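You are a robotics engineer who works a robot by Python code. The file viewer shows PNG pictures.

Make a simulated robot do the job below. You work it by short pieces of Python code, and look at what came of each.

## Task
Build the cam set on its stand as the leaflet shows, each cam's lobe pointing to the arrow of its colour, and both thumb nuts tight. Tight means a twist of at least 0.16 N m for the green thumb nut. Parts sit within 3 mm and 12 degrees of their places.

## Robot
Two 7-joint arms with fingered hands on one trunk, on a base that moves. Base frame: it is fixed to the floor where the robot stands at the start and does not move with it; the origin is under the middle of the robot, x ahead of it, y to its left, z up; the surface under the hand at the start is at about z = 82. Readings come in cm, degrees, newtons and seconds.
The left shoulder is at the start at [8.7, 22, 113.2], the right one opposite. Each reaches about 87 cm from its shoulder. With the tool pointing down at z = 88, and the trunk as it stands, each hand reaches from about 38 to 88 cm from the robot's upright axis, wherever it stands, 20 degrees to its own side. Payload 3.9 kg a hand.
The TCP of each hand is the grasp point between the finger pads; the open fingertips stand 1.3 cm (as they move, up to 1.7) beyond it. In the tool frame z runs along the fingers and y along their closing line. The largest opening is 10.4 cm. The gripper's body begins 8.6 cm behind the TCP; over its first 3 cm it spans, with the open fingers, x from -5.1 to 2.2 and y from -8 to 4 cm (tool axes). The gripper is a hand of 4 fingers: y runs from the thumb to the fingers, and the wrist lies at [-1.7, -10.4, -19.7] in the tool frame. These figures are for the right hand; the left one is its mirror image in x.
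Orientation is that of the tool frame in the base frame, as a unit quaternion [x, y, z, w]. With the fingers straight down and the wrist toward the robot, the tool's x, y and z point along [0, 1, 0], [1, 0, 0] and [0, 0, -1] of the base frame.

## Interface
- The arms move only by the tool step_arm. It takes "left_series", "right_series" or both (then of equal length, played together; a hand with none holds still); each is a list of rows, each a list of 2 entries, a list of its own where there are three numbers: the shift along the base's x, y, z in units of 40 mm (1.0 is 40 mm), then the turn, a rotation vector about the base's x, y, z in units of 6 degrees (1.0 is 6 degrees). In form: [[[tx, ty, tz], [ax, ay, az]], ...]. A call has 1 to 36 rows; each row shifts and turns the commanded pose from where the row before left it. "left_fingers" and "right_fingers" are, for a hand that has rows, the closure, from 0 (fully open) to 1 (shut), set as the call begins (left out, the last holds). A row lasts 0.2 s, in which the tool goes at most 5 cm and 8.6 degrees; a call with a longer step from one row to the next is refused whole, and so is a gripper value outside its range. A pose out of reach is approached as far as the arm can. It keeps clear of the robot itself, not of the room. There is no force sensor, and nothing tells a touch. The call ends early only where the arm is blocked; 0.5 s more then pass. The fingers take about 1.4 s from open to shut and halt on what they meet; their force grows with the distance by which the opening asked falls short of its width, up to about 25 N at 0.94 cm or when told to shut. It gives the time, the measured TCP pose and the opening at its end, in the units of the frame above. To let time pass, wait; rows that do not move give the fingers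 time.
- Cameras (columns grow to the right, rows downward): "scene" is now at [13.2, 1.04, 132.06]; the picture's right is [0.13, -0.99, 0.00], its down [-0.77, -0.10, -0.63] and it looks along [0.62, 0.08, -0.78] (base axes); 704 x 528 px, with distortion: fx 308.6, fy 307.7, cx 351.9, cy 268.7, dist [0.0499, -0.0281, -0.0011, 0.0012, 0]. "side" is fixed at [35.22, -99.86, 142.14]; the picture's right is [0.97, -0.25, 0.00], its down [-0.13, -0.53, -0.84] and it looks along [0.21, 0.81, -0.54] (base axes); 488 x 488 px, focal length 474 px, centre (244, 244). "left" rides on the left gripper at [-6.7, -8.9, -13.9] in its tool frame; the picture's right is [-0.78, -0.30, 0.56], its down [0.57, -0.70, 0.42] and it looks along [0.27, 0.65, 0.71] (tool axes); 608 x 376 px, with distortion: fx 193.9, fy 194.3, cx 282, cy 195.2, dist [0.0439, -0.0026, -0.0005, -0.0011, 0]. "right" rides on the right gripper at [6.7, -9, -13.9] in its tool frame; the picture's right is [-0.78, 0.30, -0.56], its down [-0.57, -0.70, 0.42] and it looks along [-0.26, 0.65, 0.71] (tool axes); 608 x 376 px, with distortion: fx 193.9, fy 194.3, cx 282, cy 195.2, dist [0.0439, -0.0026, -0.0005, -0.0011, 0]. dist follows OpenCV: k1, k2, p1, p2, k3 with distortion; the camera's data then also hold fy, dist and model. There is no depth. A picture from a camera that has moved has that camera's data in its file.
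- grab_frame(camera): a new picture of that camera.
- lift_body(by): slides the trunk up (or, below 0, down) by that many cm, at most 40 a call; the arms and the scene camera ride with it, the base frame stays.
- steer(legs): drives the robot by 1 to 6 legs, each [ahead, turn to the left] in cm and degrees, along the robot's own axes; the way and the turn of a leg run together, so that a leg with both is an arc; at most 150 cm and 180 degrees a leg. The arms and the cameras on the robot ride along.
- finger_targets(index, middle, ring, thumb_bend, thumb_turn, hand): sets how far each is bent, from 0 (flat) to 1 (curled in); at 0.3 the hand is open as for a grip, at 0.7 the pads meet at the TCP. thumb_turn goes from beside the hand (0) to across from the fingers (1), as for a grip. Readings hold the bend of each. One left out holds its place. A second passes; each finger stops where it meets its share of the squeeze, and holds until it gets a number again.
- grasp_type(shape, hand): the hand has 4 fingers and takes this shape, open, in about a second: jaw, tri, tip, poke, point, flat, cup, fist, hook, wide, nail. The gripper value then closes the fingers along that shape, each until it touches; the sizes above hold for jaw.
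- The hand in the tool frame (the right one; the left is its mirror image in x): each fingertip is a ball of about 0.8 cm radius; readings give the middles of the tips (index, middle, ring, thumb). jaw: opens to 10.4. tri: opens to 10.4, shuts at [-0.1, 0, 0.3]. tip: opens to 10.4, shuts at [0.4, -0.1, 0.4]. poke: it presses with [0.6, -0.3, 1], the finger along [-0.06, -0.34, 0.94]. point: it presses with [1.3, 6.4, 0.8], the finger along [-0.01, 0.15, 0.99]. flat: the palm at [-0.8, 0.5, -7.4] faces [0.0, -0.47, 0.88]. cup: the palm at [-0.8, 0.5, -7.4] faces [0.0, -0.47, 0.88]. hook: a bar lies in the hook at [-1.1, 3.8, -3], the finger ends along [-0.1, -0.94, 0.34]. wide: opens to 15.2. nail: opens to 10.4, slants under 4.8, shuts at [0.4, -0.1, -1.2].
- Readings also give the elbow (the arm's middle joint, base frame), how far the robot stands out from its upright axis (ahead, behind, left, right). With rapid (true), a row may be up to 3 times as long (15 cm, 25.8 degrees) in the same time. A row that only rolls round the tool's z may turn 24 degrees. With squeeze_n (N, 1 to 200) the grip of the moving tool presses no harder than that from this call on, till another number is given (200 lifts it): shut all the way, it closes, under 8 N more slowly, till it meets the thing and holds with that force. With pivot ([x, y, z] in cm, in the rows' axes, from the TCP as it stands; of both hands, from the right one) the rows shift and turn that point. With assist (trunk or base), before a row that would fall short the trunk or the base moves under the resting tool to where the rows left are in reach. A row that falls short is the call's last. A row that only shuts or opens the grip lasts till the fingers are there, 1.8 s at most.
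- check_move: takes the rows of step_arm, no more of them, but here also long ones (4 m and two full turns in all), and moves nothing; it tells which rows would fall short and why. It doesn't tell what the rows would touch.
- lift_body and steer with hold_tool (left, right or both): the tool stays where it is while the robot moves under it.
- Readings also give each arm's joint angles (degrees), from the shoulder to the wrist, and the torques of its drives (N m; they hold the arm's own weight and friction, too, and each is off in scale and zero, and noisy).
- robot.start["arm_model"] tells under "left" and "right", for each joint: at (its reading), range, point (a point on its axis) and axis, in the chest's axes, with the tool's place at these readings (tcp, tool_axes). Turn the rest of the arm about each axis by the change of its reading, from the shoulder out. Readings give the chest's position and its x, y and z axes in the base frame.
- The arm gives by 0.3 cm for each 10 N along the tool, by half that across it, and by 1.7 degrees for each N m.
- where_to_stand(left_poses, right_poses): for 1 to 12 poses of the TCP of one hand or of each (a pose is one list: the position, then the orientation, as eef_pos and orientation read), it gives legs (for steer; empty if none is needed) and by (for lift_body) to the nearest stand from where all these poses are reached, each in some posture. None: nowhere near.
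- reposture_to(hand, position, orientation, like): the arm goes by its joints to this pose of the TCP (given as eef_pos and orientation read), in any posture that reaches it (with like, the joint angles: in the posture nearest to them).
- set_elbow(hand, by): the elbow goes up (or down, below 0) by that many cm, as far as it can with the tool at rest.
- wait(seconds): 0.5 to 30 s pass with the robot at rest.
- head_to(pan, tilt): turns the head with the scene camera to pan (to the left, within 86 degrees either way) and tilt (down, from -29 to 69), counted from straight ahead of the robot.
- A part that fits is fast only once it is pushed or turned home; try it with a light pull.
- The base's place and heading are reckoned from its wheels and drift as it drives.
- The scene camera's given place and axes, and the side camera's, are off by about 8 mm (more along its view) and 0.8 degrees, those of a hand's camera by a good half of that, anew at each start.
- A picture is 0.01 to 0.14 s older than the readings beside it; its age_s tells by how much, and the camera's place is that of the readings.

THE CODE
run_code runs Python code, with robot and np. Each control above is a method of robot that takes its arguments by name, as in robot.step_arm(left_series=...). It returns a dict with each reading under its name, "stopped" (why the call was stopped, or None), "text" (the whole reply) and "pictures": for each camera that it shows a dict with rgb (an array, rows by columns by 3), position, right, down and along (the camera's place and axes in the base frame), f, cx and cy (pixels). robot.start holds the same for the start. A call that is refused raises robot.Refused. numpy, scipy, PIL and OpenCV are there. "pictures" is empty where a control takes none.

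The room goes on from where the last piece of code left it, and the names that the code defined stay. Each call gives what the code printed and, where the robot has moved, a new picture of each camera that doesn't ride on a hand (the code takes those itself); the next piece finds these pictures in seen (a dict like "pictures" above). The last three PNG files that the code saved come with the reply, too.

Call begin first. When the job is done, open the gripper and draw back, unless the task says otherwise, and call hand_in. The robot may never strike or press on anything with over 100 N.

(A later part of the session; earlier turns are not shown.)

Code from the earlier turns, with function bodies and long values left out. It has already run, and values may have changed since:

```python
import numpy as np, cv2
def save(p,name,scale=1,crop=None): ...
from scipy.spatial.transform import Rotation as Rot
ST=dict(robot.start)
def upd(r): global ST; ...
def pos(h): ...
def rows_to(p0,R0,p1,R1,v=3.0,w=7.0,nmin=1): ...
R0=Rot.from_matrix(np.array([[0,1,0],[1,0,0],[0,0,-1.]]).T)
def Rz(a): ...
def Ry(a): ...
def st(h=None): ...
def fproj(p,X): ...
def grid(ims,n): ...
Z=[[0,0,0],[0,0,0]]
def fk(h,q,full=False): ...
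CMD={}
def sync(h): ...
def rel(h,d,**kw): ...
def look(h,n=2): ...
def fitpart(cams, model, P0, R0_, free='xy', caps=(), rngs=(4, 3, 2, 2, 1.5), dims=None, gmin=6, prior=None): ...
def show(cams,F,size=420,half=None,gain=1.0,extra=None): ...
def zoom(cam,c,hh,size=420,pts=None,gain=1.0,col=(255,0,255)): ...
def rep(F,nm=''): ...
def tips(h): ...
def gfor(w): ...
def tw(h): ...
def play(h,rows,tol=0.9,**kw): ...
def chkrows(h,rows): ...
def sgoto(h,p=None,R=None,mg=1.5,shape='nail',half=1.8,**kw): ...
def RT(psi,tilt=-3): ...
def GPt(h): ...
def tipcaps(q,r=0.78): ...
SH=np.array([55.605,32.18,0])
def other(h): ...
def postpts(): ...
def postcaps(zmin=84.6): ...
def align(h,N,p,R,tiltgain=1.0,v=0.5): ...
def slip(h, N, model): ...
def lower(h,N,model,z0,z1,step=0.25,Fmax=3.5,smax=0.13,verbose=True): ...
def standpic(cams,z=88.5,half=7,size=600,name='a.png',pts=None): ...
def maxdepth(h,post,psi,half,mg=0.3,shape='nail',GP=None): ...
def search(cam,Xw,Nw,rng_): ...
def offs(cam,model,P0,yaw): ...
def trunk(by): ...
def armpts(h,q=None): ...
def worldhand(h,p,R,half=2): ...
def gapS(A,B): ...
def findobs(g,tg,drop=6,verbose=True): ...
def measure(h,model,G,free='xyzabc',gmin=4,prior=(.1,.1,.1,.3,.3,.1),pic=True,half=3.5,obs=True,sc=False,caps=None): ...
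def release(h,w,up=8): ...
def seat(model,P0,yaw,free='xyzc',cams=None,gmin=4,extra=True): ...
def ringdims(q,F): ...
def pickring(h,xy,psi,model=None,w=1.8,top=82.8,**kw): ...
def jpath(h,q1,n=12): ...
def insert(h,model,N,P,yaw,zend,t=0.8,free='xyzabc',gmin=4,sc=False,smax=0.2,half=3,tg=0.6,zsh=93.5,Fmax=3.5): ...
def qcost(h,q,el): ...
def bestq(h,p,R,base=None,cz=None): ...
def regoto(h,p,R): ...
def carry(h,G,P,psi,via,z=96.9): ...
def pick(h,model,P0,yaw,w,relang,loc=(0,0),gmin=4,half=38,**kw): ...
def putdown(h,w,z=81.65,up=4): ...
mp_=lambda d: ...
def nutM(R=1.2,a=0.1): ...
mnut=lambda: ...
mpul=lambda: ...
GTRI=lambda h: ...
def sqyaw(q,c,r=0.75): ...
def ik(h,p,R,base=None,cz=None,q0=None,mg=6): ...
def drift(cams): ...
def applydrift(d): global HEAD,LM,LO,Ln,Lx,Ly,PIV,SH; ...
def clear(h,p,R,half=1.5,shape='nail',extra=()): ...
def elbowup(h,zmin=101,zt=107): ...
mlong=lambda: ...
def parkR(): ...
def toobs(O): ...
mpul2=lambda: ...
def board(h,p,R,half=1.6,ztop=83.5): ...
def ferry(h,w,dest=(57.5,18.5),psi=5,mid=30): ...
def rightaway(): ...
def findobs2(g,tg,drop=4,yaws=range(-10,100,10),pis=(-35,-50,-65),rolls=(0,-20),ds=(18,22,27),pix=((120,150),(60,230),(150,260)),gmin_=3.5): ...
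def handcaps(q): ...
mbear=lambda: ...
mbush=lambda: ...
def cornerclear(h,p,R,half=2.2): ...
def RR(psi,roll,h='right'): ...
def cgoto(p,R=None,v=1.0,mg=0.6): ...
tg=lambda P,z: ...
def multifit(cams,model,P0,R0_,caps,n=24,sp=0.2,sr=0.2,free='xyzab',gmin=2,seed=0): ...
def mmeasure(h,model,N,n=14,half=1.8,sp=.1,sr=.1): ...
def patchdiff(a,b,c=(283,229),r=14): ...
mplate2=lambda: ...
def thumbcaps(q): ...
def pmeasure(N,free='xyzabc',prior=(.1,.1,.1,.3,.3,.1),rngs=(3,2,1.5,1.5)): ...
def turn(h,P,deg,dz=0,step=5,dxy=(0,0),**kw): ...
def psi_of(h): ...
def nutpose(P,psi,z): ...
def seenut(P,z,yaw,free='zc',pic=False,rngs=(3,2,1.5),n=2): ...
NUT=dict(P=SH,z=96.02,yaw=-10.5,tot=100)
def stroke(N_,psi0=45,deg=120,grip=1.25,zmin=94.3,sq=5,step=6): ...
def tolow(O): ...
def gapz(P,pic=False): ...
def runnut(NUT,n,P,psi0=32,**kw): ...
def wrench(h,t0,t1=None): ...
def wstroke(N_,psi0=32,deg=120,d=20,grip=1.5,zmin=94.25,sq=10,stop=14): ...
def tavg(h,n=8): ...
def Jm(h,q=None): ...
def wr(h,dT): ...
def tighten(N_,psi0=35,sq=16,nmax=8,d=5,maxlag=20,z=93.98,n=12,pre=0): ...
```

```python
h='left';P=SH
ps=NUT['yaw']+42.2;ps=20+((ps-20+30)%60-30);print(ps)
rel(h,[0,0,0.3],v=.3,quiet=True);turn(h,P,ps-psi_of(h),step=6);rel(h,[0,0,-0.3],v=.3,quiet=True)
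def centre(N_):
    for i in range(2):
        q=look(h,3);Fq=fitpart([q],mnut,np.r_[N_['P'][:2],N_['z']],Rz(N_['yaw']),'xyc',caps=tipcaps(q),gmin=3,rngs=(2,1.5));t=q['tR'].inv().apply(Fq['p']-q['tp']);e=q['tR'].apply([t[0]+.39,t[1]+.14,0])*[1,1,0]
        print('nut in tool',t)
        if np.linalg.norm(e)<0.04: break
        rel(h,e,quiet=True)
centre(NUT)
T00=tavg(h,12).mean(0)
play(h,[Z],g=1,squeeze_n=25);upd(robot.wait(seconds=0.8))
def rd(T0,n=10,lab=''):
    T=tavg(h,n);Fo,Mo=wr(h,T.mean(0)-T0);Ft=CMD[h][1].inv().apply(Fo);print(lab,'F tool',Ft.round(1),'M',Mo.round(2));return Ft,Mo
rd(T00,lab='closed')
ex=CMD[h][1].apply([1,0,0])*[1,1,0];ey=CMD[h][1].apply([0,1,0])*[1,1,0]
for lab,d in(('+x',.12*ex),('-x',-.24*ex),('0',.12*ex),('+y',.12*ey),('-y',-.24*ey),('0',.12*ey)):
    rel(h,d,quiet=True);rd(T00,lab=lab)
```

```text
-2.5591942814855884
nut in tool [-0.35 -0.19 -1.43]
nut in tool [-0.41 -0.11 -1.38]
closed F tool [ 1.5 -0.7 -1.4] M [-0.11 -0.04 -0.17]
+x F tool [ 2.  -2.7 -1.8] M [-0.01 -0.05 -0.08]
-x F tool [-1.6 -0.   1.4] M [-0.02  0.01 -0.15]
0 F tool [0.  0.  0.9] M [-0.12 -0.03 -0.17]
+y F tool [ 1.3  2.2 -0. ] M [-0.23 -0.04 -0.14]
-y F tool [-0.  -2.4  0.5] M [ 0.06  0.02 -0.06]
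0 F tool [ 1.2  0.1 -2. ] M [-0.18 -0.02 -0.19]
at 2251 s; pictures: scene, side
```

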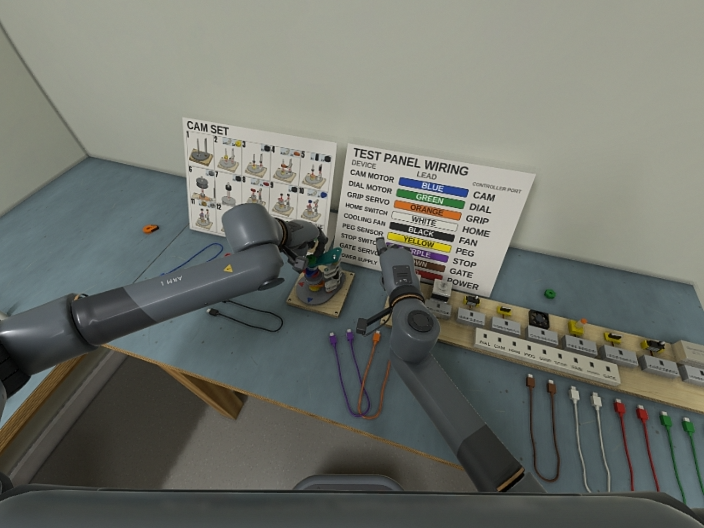

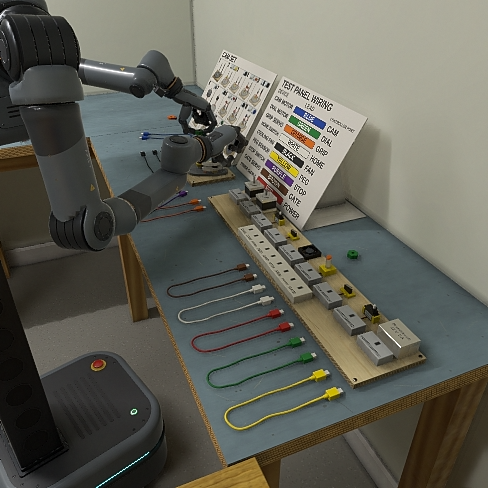

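```python
y0=seenut(P,NUT['z'],NUT['yaw'],n=5)['yaw'];y=y0;LOG=[]
for i in range(8):
    turn(h,P,-3,step=1.5);T=tavg(h,8);B=seenut(P,NUT['z'],y-1.5,n=4);y=B['yaw'];LOG.append((psi_of(h),T.mean(0),ST['left_joint angles'],y,tips(h)[[0,3]].tolist()))
play(h,[Z],g=gfor(3.3),squeeze_n=200);upd(robot.wait(seconds=0.5));Tend=tavg(h,14).mean(0);C=seenut(P,NUT['z'],y,n=5);NUT['yaw']=C['yaw']
for i,(ps,T,qq,yy,tp_) in enumerate(LOG):
    a=(i+1)/8;Fo,Mo=wr(h,T-(T00*(1-a)+Tend*a));print('psi %.0f nut %.1f'%(ps,y0-yy),Fo.round(1),Mo.round(2),tp_)
print(y0-C['yaw'],T00.round(2),Tend.round(2))
```

```text
psi -6 nut -1.3 [-0.3  0.5 -0.3] [-0.1  -0.02 -0.21] [[-0.71, 1.36, -1.2], [-0.21, -1.79, -1.27]]
psi -9 nut 0.3 [-0.4  0.6 -0.2] [-0.11 -0.1  -0.21] [[-0.71, 1.36, -1.2], [-0.07, -1.92, -1.27]]
psi -12 nut 0.7 [-0.3  1.   2. ] [-0.07 -0.28 -0.23] [[-0.85, 1.35, -1.07], [-0.14, -1.9, -1.38]]
psi -15 nut 1.9 [0.1 2.  2.9] [-0.15 -0.19 -0.31] [[-0.85, 1.35, -1.07], [-0.08, -1.9, -1.41]]
psi -18 nut 4.8 [-0.3  1.5  0.6] [-0.11 -0.14 -0.36] [[-0.85, 1.35, -1.07], [-0.08, -1.9, -1.41]]
psi -21 nut 9.8 [-0.5  0.4 -1. ] [-0.   -0.14 -0.32] [[-0.85, 1.35, -1.07], [-0.04, -1.83, -1.29]]
psi -24 nut 11.6 [-0.1  0.2 -1. ] [ 0.01 -0.05 -0.36] [[-0.77, 1.33, -1.13], [-0.13, -1.89, -1.36]]
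psi -27 nut 9.3 [-3.4 -2.8  0.1] [-0.05  0.37 -0.31] [[-0.92, 1.34, -1.25], [0.14, -1.68, -1.42]]
9.682198217091809 [14.81  5.22 11.    2.7  -1.16  0.89  0.08] [16.    6.25 11.82  1.83 -0.89  1.12  0.07]
at 2298 s; pictures: scene, side
```

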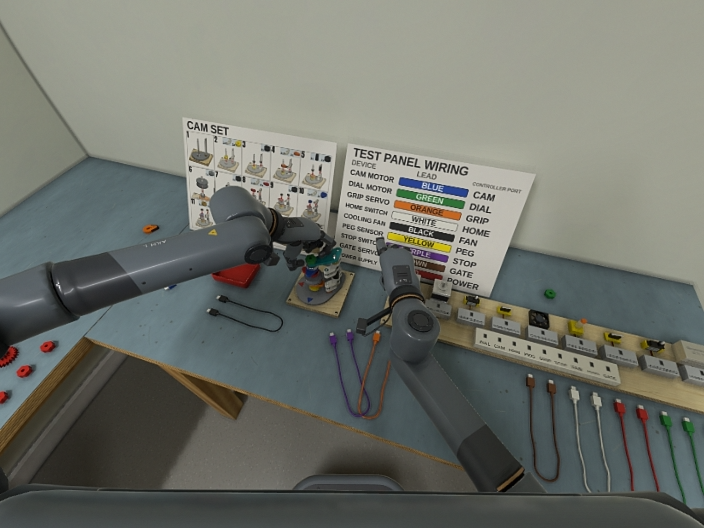

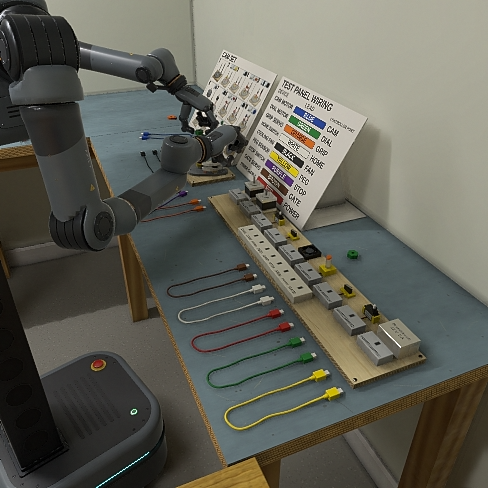

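```python
import inspect
print(pos('left'),pos('right'))
```

```text
[56.18 32.27 94.06] [63.5  17.44 93.5 ]
at 2298 s; pictures: none, as the robot has not moved
```

```python
rel('left',[0,0,6],v=1);st('left')
```

```text
left [ 55.99  32.26 100.11] [0.85 0.52 0.01 0.02] w 3.46 q [48.5, 61.3, -56.8, 114.4, 66.4, -48.4, 10.3] elb [13.51, 50.56, 120.54]
base [8.07, 0.53, 25.1] chest [8.08, 0.05, 127.64] t 2299.6
at 2300 s; pictures: scene, side
```

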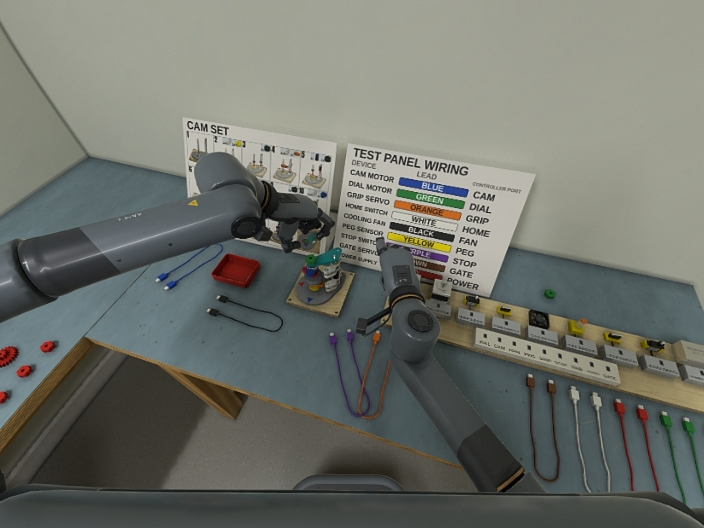

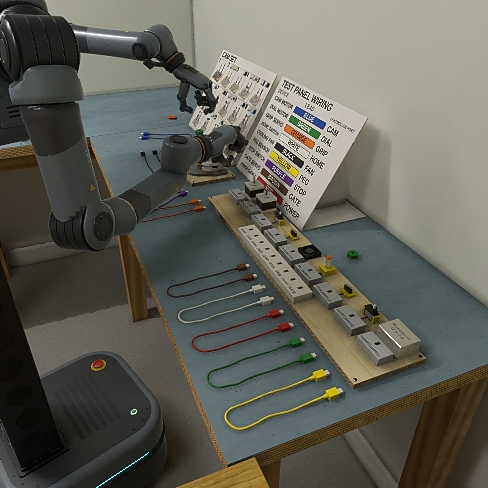

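```python
rel('left',[0,0,3],v=1.5)
sgoto('left',[50,44,103],RT(10),v=2)
sgoto('right',CMD['right'][0]+[0,-5,2.5],v=1.5)
sgoto('right',[64,2,100],Rz(32)*Ry(-38)*R0,v=2)
sgoto('right',[73,-6,103],Rz(35)*Ry(-25)*R0,v=2.5)
trunk(-8)
```

```text
left [ 50.13  43.93 103.02] [0.65 0.76 0.02 0.02] w 3.43 q [43.6, 84.0, -43.3, 128.0, 60.6, -58.1, 46.9] elb [4.34, 52.71, 120.24]
right [ 72.92  -6.03 103.06] [0.45 0.87 0.19 0.1 ] w 2.82 q [-19.2, 95.7, 0.4, 126.6, 23.2, -22.9, 70.1] elb [36.17, -43.34, 122.12]
base [8.07, 0.53, 25.1] chest [7.95, -0.06, 119.9] t 2308.4
at 2308 s; pictures: scene, side
```

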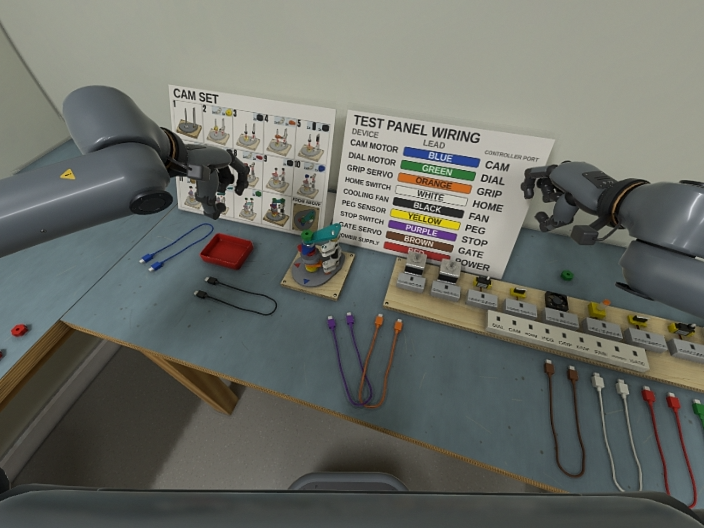

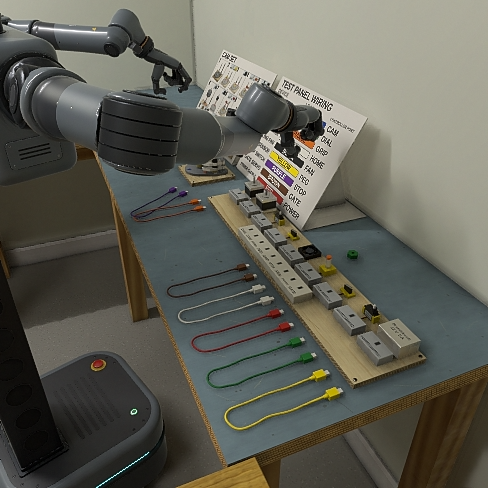

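```python
for ps in(-40,-20,0,20,40):
    R=RT(ps);p=np.r_[(np.array([80.3,-21.5,0])-R.apply(GPt('right')))[:2],81.3]
    print(ps,clear('right',p,R),ik('right',p,R,q0=ST['right_joint angles'])[1:])
```

```text
-40 {'leaf': 99.0, 'shaft': 44.31, 'piv': 39.09, 'guide': 38.74, 'low': 81.76, 'wall': 8.98} (np.float64(0.0017696510662943536), array([ 15.68, -46.39, 105.93]))
-20 {'leaf': 99.0, 'shaft': 44.64, 'piv': 39.56, 'guide': 39.45, 'low': 81.76, 'wall': 8.09} (np.float64(0.000919886546489611), array([ 13.35, -48.48, 108.82]))
0 {'leaf': 99.0, 'shaft': 46.66, 'piv': 41.74, 'guide': 41.81, 'low': 81.76, 'wall': 7.8} (np.float64(0.00046697419784709444), array([ 12.38, -49.82, 112.08]))
20 {'leaf': 99.0, 'shaft': 49.96, 'piv': 45.15, 'guide': 45.34, 'low': 81.76, 'wall': 8.14} (np.float64(0.012523398726485833), array([ 13.51, -50.46, 116.04]))
40 {'leaf': 99.0, 'shaft': 53.95, 'piv': 49.19, 'guide': 49.42, 'low': 81.76, 'wall': 7.64} (np.float64(0.02428861085673533), array([ 17.96, -49.59, 120.93]))
at 2308 s; pictures: none, as the robot has not moved
```

```python
h='right'
sgoto(h,[75,-16,98],Rz(25)*Ry(-10)*R0,v=2.5)
sgoto(h,[80.2,-21.9,90],RT(10),v=2)
st(h)
q=look(h,3)
best=None
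for y in(0,15,30,45):
    F=fitpart([q],mnut,np.array([80.3,-21.5,83.2]),Rz(y),'xyc',caps=tipcaps(q),gmin=3,rngs=(8,6,4,3,2,1.5));rep(F)
    if best is None or F['inl']*F['n']>best['inl']*best['n']: best=F
save(grid([cv2.resize(q['rgb'],(808,500))]+show([q],best,500,20,1.5),2) if False else show([q],best,500,20,1.5)[0],'a.png');save(q['rgb'],'b.png')
```

```text
right [ 80.35 -21.76  89.98] [0.64 0.77 0.02 0.02] w 2.82 q [-65.5, 129.9, 19.2, 95.9, 32.6, -9.2, 102.0] elb [43.33, -34.48, 130.85]
base [8.07, 0.53, 25.1] chest [8.1, -0.11, 119.57] t 2311.5
 p [ 80.33 -21.49  83.2 ] yaw -8.7 up [0. 0.] dims [] n 131 inl 0.91 med 0.17
 p [ 80.33 -21.49  83.2 ] yaw -8.7 up [0. 0.] dims [] n 131 inl 0.91 med 0.17
 p [ 80.33 -21.49  83.2 ] yaw 51.3 up [0. 0.] dims [] n 131 inl 0.91 med 0.17
 p [ 80.33 -21.49  83.2 ] yaw 51.3 up [0. 0.] dims [] n 131 inl 0.91 med 0.17
at 2311 s; pictures: scene, side, a.png, b.png
```

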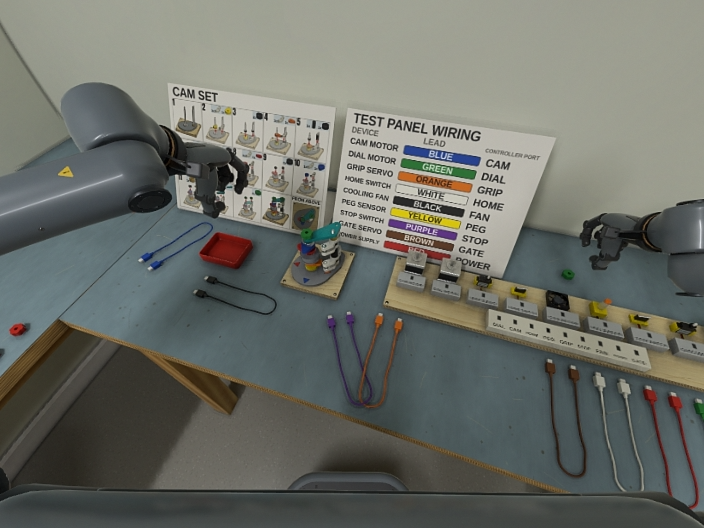

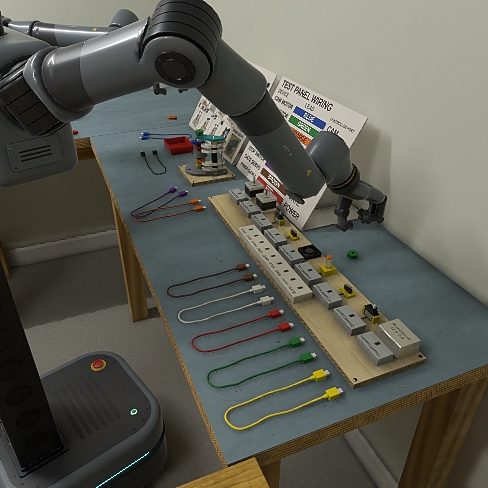

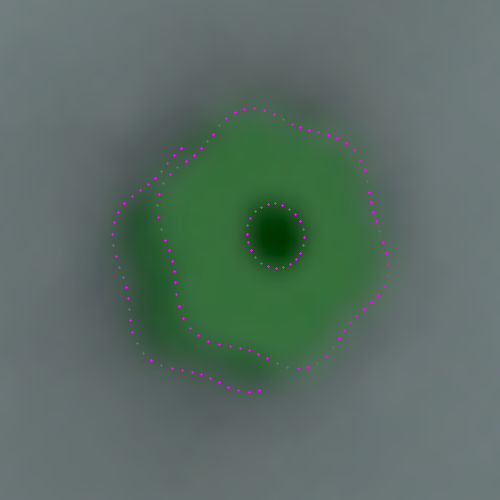

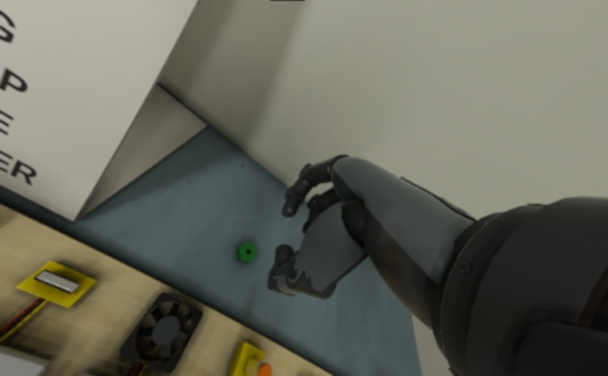

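```python
upd(robot.set_elbow(hand='right',by=-10));sync('right');st('right')
GB,q2=pick('right',mnut,[80.33,-21.49,83.2],-8.7,2.3,30,half=30,z2=82.7)
st('right')
```

```text
right [ 80.34 -21.73  90.01] [0.64 0.77 0.02 0.02] w 2.82 q [-65.5, 129.8, 19.3, 96.0, 32.5, -9.4, 101.9] elb [43.38, -35.0, 130.57]
base [8.07, 0.53, 25.1] chest [8.09, -0.1, 119.57] t 2311.9
Traceback (most recent call last):
  File "code261", line 2, in <module>
    GB,q2=pick('right',mnut,[80.33,-21.49,83.2],-8.7,2.3,30,half=30,z2=82.7)
          ~~~~^^^^^^^^^^^^^^^^^^^^^^^^^^^^^^^^^^^^^^^^^^^^^^^^^^^^^^^^^^^^^^
  File "code95", line 6, in pick
    q,F=hover(h,model,P0,yaw,loc,psi,w,relang=relang,gmin=gmin,**kw)
        ~~~~~^^^^^^^^^^^^^^^^^^^^^^^^^^^^^^^^^^^^^^^^^^^^^^^^^^^^^^^
  File "code59", line 10, in hover
    sgoto(h,tgt(z1),R,shape=shape,mg=mg,v=2)
    ~~~~~^^^^^^^^^^^^^^^^^^^^^^^^^^^^^^^^^^^
  File "code50", line 10, in sgoto
    if not t.startswith('every'): raise RuntimeError(t)
                                  ^^^^^^^^^^^^^^^^^^^^^
RuntimeError: right hand would fall short: row 1, 2, 3 (row 1: joint 1 at its end (1 is at the shoulder); short by 0.8 cm and 0.0 degrees; another posture of the arm reaches the last pose; with assist the robot looks for a place from which the rows are in reach)
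at 2312 s; pictures: scene, side
```

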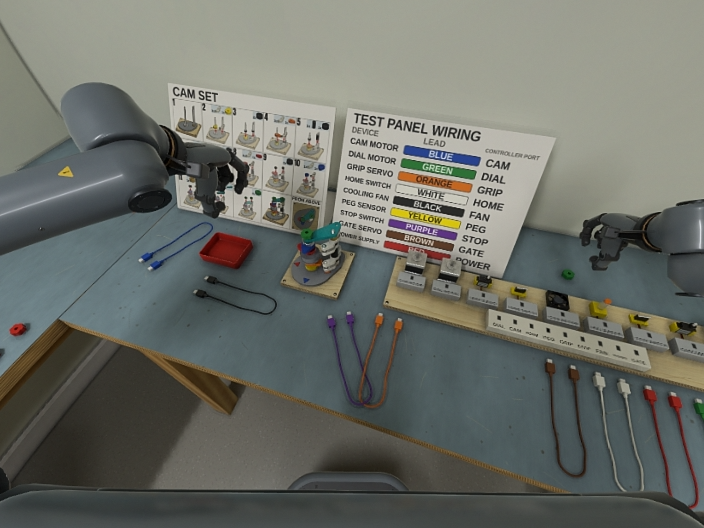

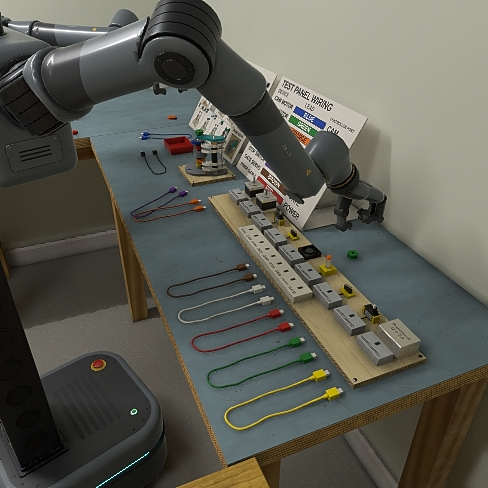

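```python
h='right'
sgoto(h,[75,-16,98],Rz(25)*Ry(-10)*R0,v=2);st(h)
sgoto(h,[73,-8,103],Rz(30)*Ry(-25)*R0,v=2);st(h)
r=robot.set_elbow(hand='right',by=-18);upd(r);sync(h);st(h);print(r['text'][:300])
```

```text
right [ 74.86 -16.12  97.9 ] [0.54 0.84 0.07 0.05] w 3.18 q [-4.8, 121.2, -28.3, 119.0, 29.8, -10.6, 87.2] elb [37.25, -38.66, 133.04]
base [8.07, 0.53, 25.1] chest [7.95, 0.1, 119.49] t 2314.1
right [ 72.98  -8.04 102.85] [0.49 0.84 0.19 0.11] w 3.18 q [27.9, 116.5, -56.2, 125.3, -13.8, -16.3, 121.1] elb [36.44, -40.79, 130.81]
base [8.07, 0.53, 25.1] chest [7.98, 0.1, 119.49] t 2315.5
right [ 72.99  -8.14 102.95] [0.49 0.84 0.19 0.11] w 3.18 q [107.6, 116.4, -135.8, 128.1, -1.6, -19.4, 98.0] elb [35.64, -42.13, 127.52]
base [8.07, 0.53, 25.1] chest [8.0, 0.03, 119.09] t 2318.1
time: 2318.1
left_eef_pos: [50.11, 43.97, 102.99]
left_orientation: [0.645, 0.764, 0.021, 0.018]
left_grip_width: 3.43
left_shape: nail
left_bend: [0.69, 0.93, 0.95, 0.49, 1.0]
left_fingertips: [[-0.84, 2.34, -1.16], [1.07, -0.4, -4.55], [3.01, -0.73, -5.41], [0.01, -2.59, -1.35]]
left_joint angles:
at 2318 s; pictures: scene, side
```

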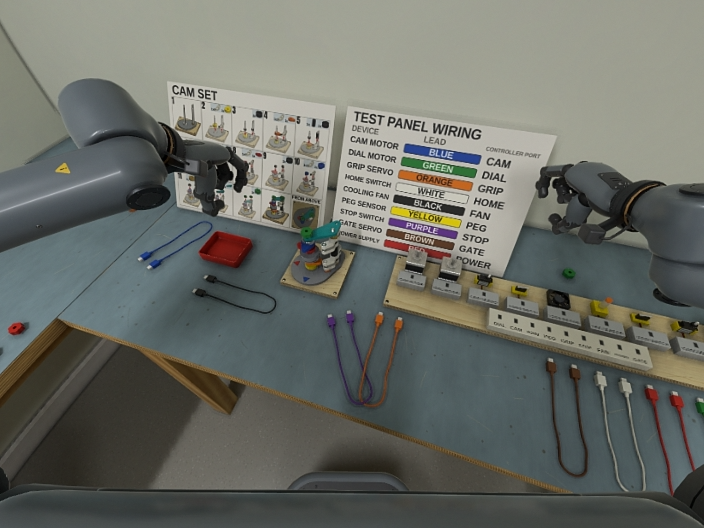

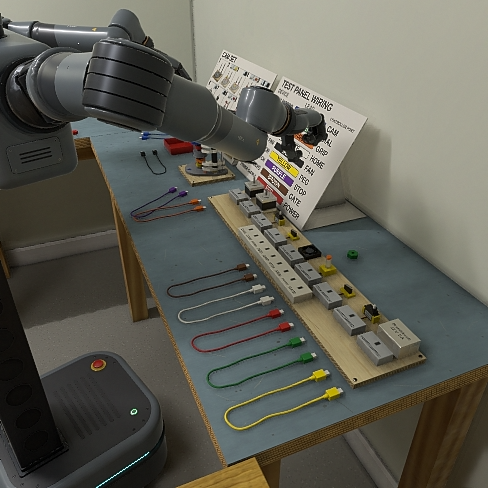

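```python
print([j['range'] for j in robot.start['arm_model']['right']['joints']] if 'joints' in robot.start['arm_model']['right'] else robot.start['arm_model']['right'])
for p,R in[(CMD['right'][0],CMD['right'][1]),(np.array([75,-16,98]),Rz(25)*Ry(-10)*R0),(np.array([80.2,-21.9,90]),RT(9)),(np.array([80.2,-21.9,81.3]),RT(9))]:
    for q0 in([-20,60,0,110,40,-30,50],[-40,70,30,100,-20,-30,60],[0,50,-20,110,60,-40,20]):
        q,e,el=ik('right',p,R,q0=np.array(q0,float));print(np.round(q).astype(int),round(e,2),el)
    print()
```

```text
{'at': [66.01, 82.0, -31.96, 118.97, 80.04, -90.18, 51.5], 'range': [[-66.0, 170.0], [-23.0, 147.0], [-147.0, 147.0], [2.0, 144.0], [-164.0, 164.0], [-115.0, 115.0], [-172.0, 172.0]], 'point': [[6.98, -15.35, 0.01], [8.86, -21.94, 1.17], [12.23, -29.89, 2.06], [22.43, -47.27, 5.58], [29.99, -40.57, 10.67], [45.33, -26.28, 22.32], [48.64, -26.29, 17.92]], 'axis': [[-0.0001, -0.9553, 0.2955], [-0.4064, -0.27, -0.8729], [0.3888, -0.9156, 0.1022], [-0.4864, -0.1098, 0.8668], [0.4962, 0.7819, 0.3774], [0.6242, -0.6234, 0.4708], [0.6019, -0.0005, -0.7986]], 'slides': [False, False, False, False, False, False, False], 'tcp': [55.78, -24.61, 2.66], 'tool_axes': [[0.0012, 1.0, 0.0003], [1.0, -0.0012, 0.0001], [0.0001, 0.0003, -1.0]]}
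[-16  75   6 131  33 -40  47] 0.0 [  5.21 -50.39 111.86]
[-38 100  17 126  15 -23  84] 0.01 [  6.27 -50.83 124.33]
[-11  65   7 131  35 -48  37] 0.0 [  5.64 -48.62 106.85]

[-20  86   9 121  55 -42  39] 0.02 [  5.63 -51.28 117.53]
[-57 106  34 118  52 -24  56] 0.01 [  7.35 -50.15 127.03]
[-14  74  10 121  53 -52  31] 0.0 [  5.67 -50.29 111.38]

[ -1  77 -11 104  48 -50  44] 0.02 [  9.57 -50.36 111.97]
[-60 133  11  95  19  -6 120] 0.03 [ 18.02 -45.43 131.55]
[ -1  69  -5 104  45 -56  38] 0.0 [  9.45 -49.17 108.27]

[  1  66 -18  96  37 -44  43] 0.0 [ 10.08 -48.44 106.76]
[  7  78 -34  96  38 -35  56] 0.01 [ 11.52 -50.19 112.12]
[  0  59 -11  95  36 -48  36] 0.0 [  9.74 -46.91 103.86]
at 2318 s; pictures: none, as the robot has not moved
```

```python
def fkw(h,q):
    P_,R_,Js=fk(h,q,True);A=np.array(ST['chest axes']).T;c=np.array(ST['chest position']);return A@P_+c,Rot.from_matrix(A@R_),A@Js[3][0]+c
qa=np.array(ST['right_joint angles'])
pt=np.array([70,-16,104.]);Rt=Rz(15)*Ry(-25)*R0
qs,e,_=ik('right',pt,Rt,q0=qa);qb,e2,_=ik('right',pt,Rt,q0=np.array([-11,65,7,131,35,-48,37.]));print(qs,e,qb,e2)
for s in np.linspace(0,1,9):
    p,R,E=fkw('right',qs+(qb-qs)*s);print(p.round(1),E.round(1),clear('right',p,R))
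print(chkrows('right',rows_to(*CMD['right'],pt,Rt,3,7)))
```

```text
[ 66.79 130.16 -99.2  138.    -4.91 -25.74 110.73] 0.024468128847847357 [-41.05  75.04  26.21 138.    23.34 -44.62  62.81] 0.0085889208147324
[ 70. -16. 104.] [ 28.9 -42.7 131.3] {'leaf': 99.0, 'shaft': 46.47, 'piv': 42.93, 'guide': 44.15, 'low': 103.16, 'wall': 19.41}
[ 69.8 -11.5 102.7] [ 32.8 -41.8 131.5] {'leaf': 12.95, 'shaft': 42.92, 'piv': 39.41, 'guide': 39.52, 'low': 102.05, 'wall': 19.17}
[ 68.8  -6.8 101.3] [ 36.1 -41.2 130.2] {'leaf': 12.48, 'shaft': 38.93, 'piv': 34.01, 'guide': 34.1, 'low': 100.71, 'wall': 19.77}
[ 67.5  -2.8 100.3] [ 38.3 -41.  127.6] {'leaf': 12.66, 'shaft': 34.45, 'piv': 29.55, 'guide': 29.66, 'low': 99.77, 'wall': 20.57}
[ 66.5  -0.3 100.2] [ 39.2 -41.3 124.3] {'leaf': 13.14, 'shaft': 31.96, 'piv': 27.06, 'guide': 27.21, 'low': 99.59, 'wall': 21.07}
[ 66.5  -0.  100.8] [ 38.5 -42.2 120.9] {'leaf': 13.45, 'shaft': 32.07, 'piv': 27.18, 'guide': 27.34, 'low': 100.12, 'wall': 21.07}
[ 67.6  -2.4 101.8] [ 36.2 -43.4 117.9] {'leaf': 13.4, 'shaft': 35.15, 'piv': 30.26, 'guide': 30.39, 'low': 101.03, 'wall': 20.47}
[ 69.1  -7.8 102.9] [ 32.5 -44.8 115.8] {'leaf': 13.31, 'shaft': 41.09, 'piv': 36.19, 'guide': 36.31, 'low': 102.03, 'wall': 19.5}
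[ 70. -16. 104.] [ 27.6 -45.9 115.1] {'leaf': 99.0, 'shaft': 46.45, 'piv': 42.92, 'guide': 44.14, 'low': 103.17, 'wall': 19.41}
every row is in reach
at 2318 s; pictures: scene, side
```

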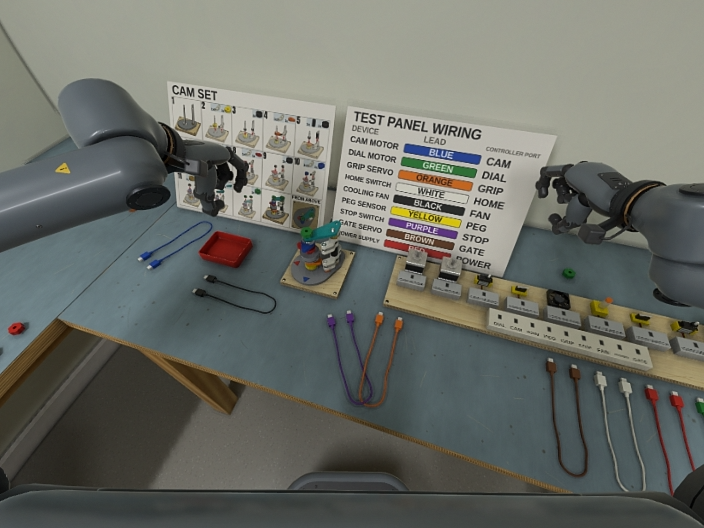

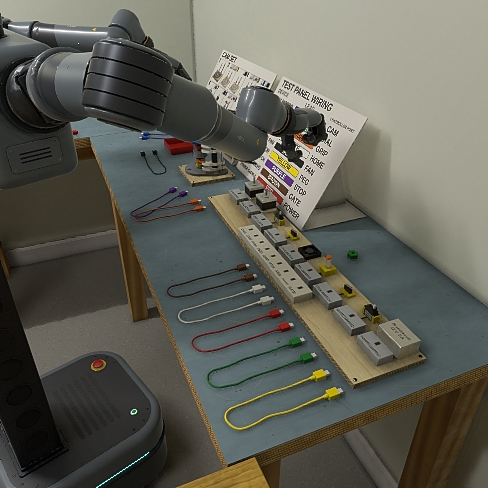

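```python
h='right'
sgoto(h,pt,Rt,v=2);st(h)
qa=np.array(ST['right_joint angles']);qb,e2,_=ik('right',pt,Rt,q0=np.array([-11,60,7,131,35,-52,37.]));print(qb)
ok=True
for s in np.linspace(0,1,9):
    p,R,E=fkw('right',qa+(qb-qa)*s);o=clear('right',p,R);print(p.round(1),o['leaf'],o['low']);ok&=o['leaf']>7 and o['low']>95
if ok:
    r=robot.reposture_to(hand='right',position=list(pt),orientation=list(Rt.as_quat()),like=[float(x) for x in qb]);upd(r);sync(h);st(h);print(r['stopped'])
```

```text
right [ 69.96 -15.94 103.99] [0.6  0.77 0.17 0.13] w 3.18 q [92.4, 131.7, -122.3, 139.7, 4.7, -29.6, 93.2] elb [27.71, -43.91, 127.36]
base [8.07, 0.53, 25.1] chest [8.02, 0.05, 119.14] t 2319.6
[-41.14  75.    26.18 138.    23.22 -44.54  62.85]
[ 69.9 -15.9 104. ] 99.0 103.25
[ 70.4 -13.2 103.8] 99.0 103.11
[ 69.8  -8.8 102.4] 12.43 101.96
[ 68.4  -4.1 100.9] 12.36 100.54
[ 66.8  -0.6 100.1] 12.89 99.73
[ 66.2   0.8 100.4] 13.42 99.86
[ 67.   -1.1 101.4] 13.47 100.68
[ 68.7  -6.7 102.5] 13.28 101.77
[ 70. -16. 104.] 99.0 103.16
right [ 69.99 -16.09 104.01] [0.59 0.78 0.17 0.13] w 3.18 q [-39.8, 73.5, 25.3, 138.1, 23.5, -45.1, 61.1] elb [27.55, -45.85, 114.21]
base [8.07, 0.53, 25.1] chest [8.09, 0.04, 119.28] t 2324.2
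None
at 2324 s; pictures: scene, side
```

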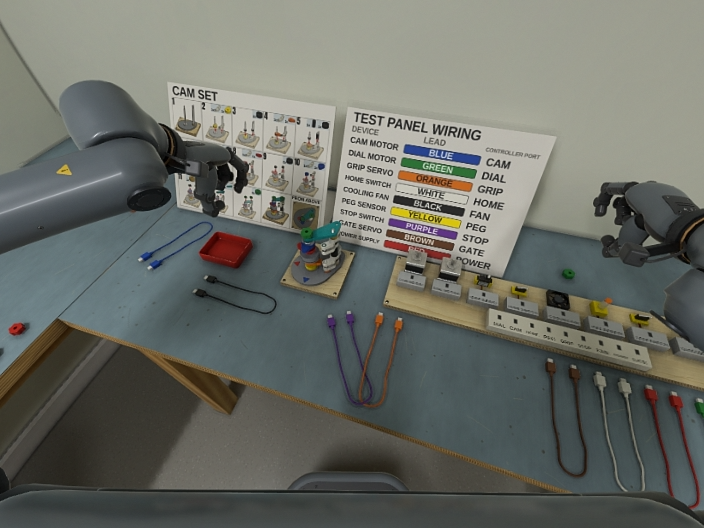

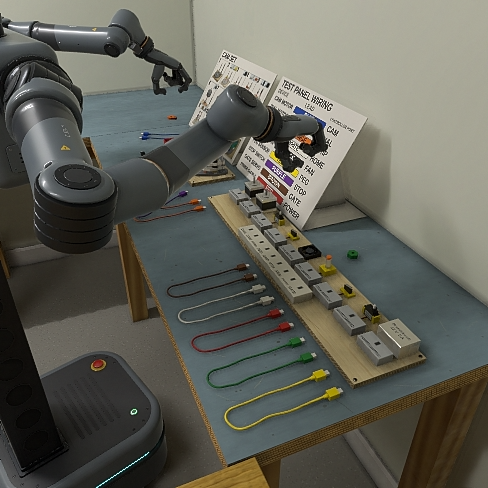

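```python
h='right'
sgoto(h,[77,-20,97],Rz(10)*Ry(-15)*R0,v=2);st(h)
if ST['right_elbow'][2]>110: upd(robot.set_elbow(hand='right',by=107-ST['right_elbow'][2]));sync(h);st(h)
sgoto(h,[80.2,-21.9,90],RT(9),v=2);st(h)
if ST['right_elbow'][2]>112: upd(robot.set_elbow(hand='right',by=108-ST['right_elbow'][2]));sync(h);st(h)
```

```text
right [ 76.95 -19.96  96.92] [0.64 0.76 0.1  0.09] w 3.18 q [-25.3, 87.0, 6.5, 119.1, 32.5, -40.2, 65.1] elb [33.6, -44.12, 118.25]
base [8.07, 0.53, 25.1] chest [8.11, 0.03, 119.31] t 2325.8
right [ 76.94 -19.93  96.92] [0.64 0.76 0.1  0.08] w 3.18 q [-15.1, 66.3, 8.9, 120.1, 33.7, -54.2, 44.5] elb [32.83, -42.36, 107.82]
base [8.07, 0.53, 25.1] chest [7.95, 0.06, 119.07] t 2326.8
right [ 80.22 -21.89  90.01] [0.65 0.76 0.02 0.02] w 3.18 q [-1.1, 68.1, -5.5, 103.4, 44.1, -55.6, 37.6] elb [37.77, -40.26, 108.46]
base [8.07, 0.53, 25.1] chest [8.03, -0.03, 119.56] t 2328.1
at 2328 s; pictures: scene, side
```

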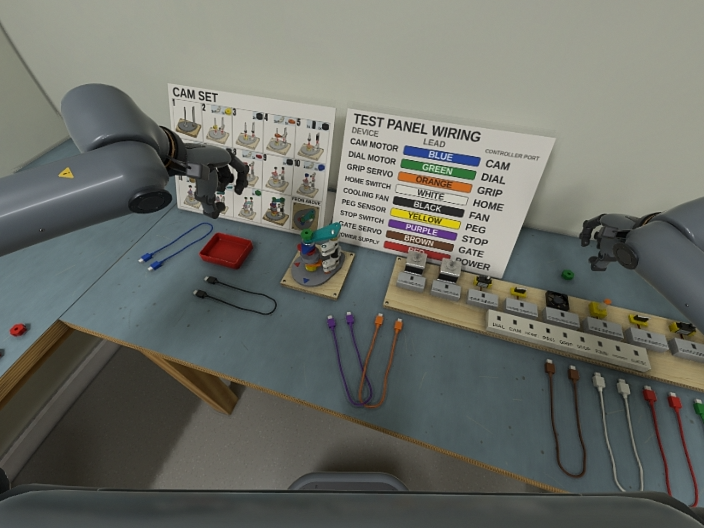

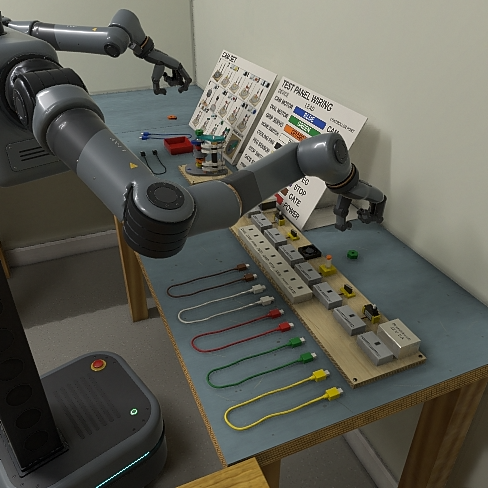

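```python
GB,q2=pick('right',mnut,[80.33,-21.49,83.2],-8.7,2.3,30,half=30,z2=82.7)
st('right')
```

```text
hover p [ 80.19 -21.39  83.2 ] yaw -5.9 up [0. 0.] dims [] n 83 inl 0.87 med 0.14
psi 11.9
centred [ 0.02 -0.03 -0.  ] p [ 80.2  -21.36  83.2 ] yaw -9.1 up [0. 0.] dims [] n 78 inl 1.00 med 0.10
touch [ 0.3 -1.2  4.5] z 81.63
tip gap 3.52 3.51
 p [ 80.23 -21.56  83.77] yaw -3.0 up [-0.05 -0.02] dims [] n 70 inl 0.97 med 0.12
[ 0.18 -0.13 -1.57] [[0.92, 1.45, -1.18], [-0.01, -1.93, -1.24]]
right [ 80.5  -21.63  82.17] [0.63 0.78 0.02 0.02] w 1.8 q [0.4, 61.6, -12.4, 95.1, 39.1, -46.8, 33.7] elb [37.33, -38.72, 105.06]
base [8.07, 0.53, 25.1] chest [8.0, 0.02, 119.58] t 2336.8
at 2337 s; pictures: scene, side, a.png
```

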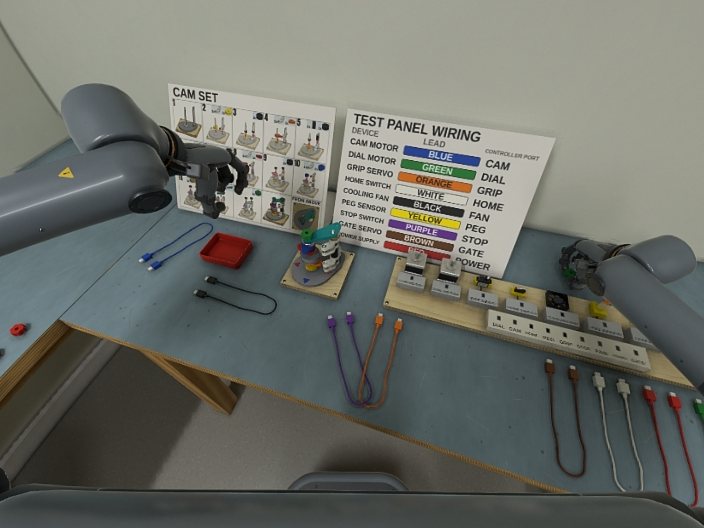

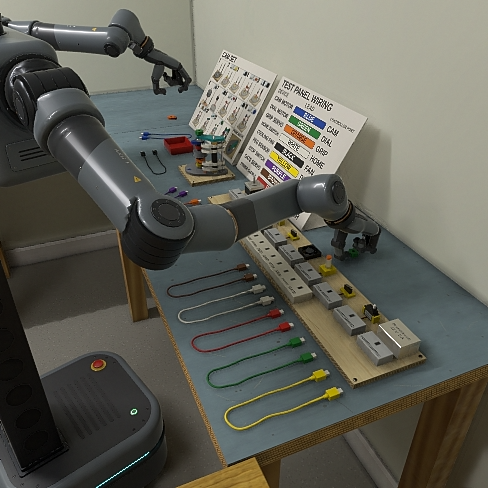

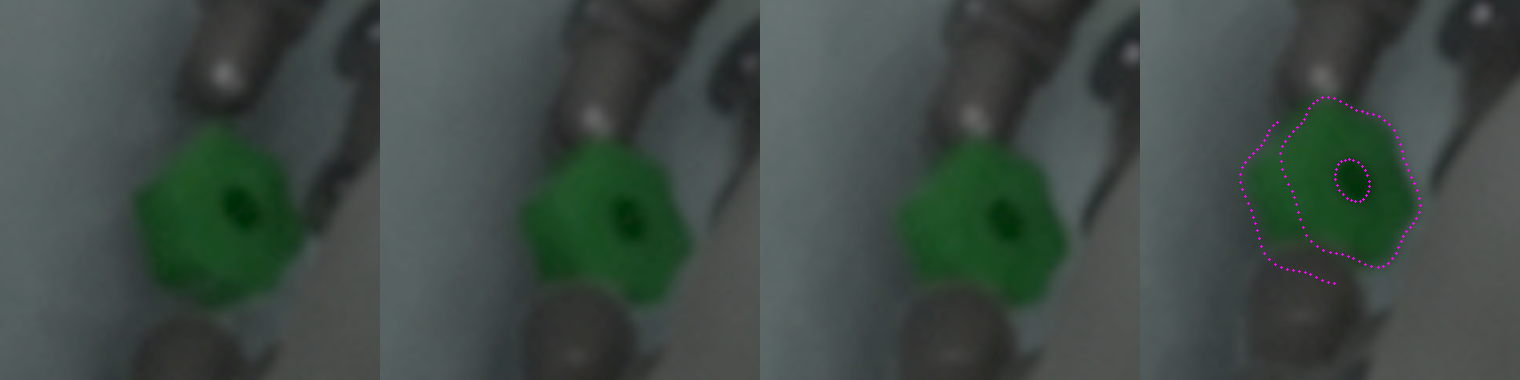

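```python
h='right'
rel(h,[0,0,2.4],v=0.8);print(tw(h));rel(h,[0,0,6.5],v=1.2);print(tw(h))
ferry(h,2.3,dest=(57.3,18.8),mid=10)
q=look(h,3);save(zoom(q,(284,226),45,450,gain=1.5),'a.png')
```

```text
3.51
3.6
3.6 [-22.4, 66.0, 3.0, 129.9, 31.2, -61.2, 51.5] [30.02, -43.23, 108.22]
3.58 [16.5, 44.0, -44.6, 129.7, 5.2, -89.6, 69.8] [40.63, -28.95, 99.06]
right [57.27 18.89 84.95] [0.67 0.74 0.02 0.02] w 1.9 q [28.1, 23.2, -56.6, 108.0, -4.0, -97.1, 82.2] elb [41.56, -17.56, 96.29]
base [8.07, 0.53, 25.1] chest [8.04, 0.05, 119.7] t 2348.3
3.58
at 2348 s; pictures: scene, side, a.png
```

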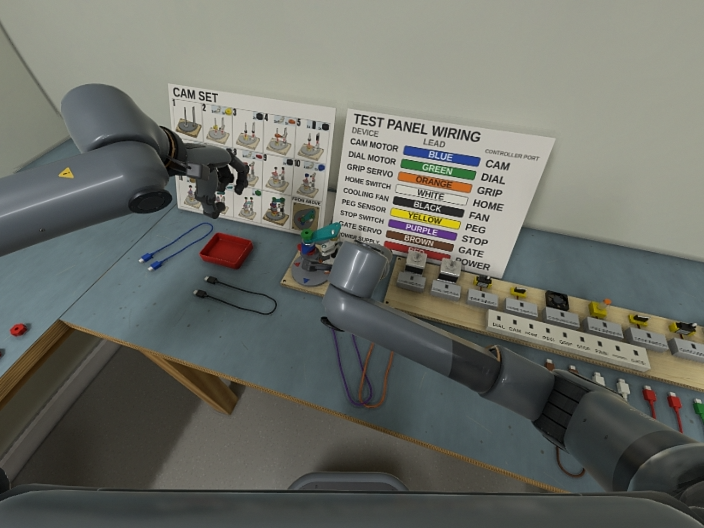

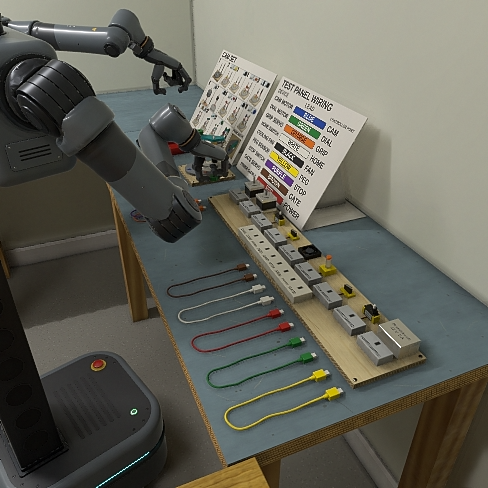

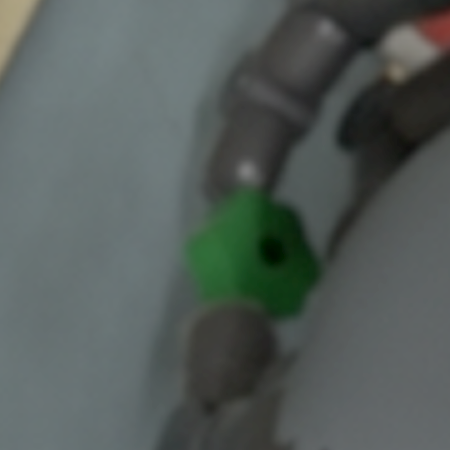

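```python
q=look(h,4);P0=q['tp']+q['tR'].apply(GB['tpos']);Rp=q['tR']*GB['tR'];res=[]
ax=q['tR'].apply([0.25,0.97,0]);
for t in(0,15,30,-15,-30):
  for dy in (0,15,-15):
    F=fitpart([q],mnut,P0,Rot.from_rotvec(ax*np.radians(t))*Rz(dy)*Rp,'xyzabc',caps=tipcaps(q),gmin=3,rngs=(4,3,2,1.5),prior=[.3,.3,.3,.1,.1,.1]);res.append(F)
res.sort(key=lambda F:-F['inl']*F['n'])
for F in res[:4]: rep(F);print(q['tR'].inv().apply(F['p']-q['tp']))
save(grid([zoom(q,(284,226),25,500,gain=1.5)]+show([q],res[0],500,25,1.5),2),'a.png');print(tips(h))
```

```text
p [55.05 20.57 89.03] yaw -50.8 up [ 0.33 -0.72] dims [] n 94 inl 0.88 med 0.19
[ 1.8  -1.83 -4.07]
 p [56.89 19.17 86.83] yaw -13.2 up [ 0.04 -0.04] dims [] n 103 inl 0.81 med 0.18
[ 0.23 -0.25 -1.79]
 p [57.01 19.09 86.68] yaw -12.4 up [ 0.03 -0.02] dims [] n 100 inl 0.79 med 0.15
[ 0.14 -0.15 -1.62]
 p [57.02 19.09 86.66] yaw -12.3 up [ 0.03 -0.01] dims [] n 101 inl 0.77 med 0.16
[ 0.13 -0.14 -1.61]
[[ 0.77  1.4  -1.22]
 [-1.08 -0.27 -5.23]
 [-2.98 -0.61 -5.89]
 [-0.01 -2.09 -1.43]]
at 2348 s; pictures: a.png
```

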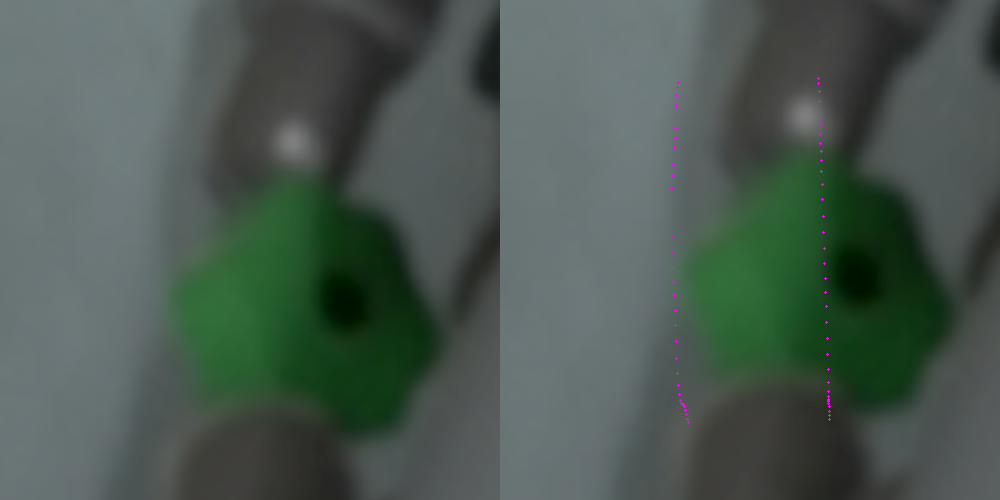

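```python
save(show([q],res[2],400,25,1.5)[0],'b.png')
putdown(h,2.3)
q=look(h,3);F=fitpart([q],mnut,np.array([57.0,19.1,83.2]),Rz(-12),'xyc',caps=tipcaps(q),gmin=3,rngs=(5,4,3,2,1.5));rep(F);FB=F
save(grid([zoom(q,fproj(q,F['p']).ravel(),25,450,gain=1.5)]+show([q],F,450,25,1.5),2),'a.png')
```

```text
put [0.4 0.4 0.4] 3.58
 p [57.1  18.98 83.2 ] yaw -12.0 up [0. 0.] dims [] n 118 inl 0.89 med 0.14
at 2354 s; pictures: scene, side, b.png, a.png
```

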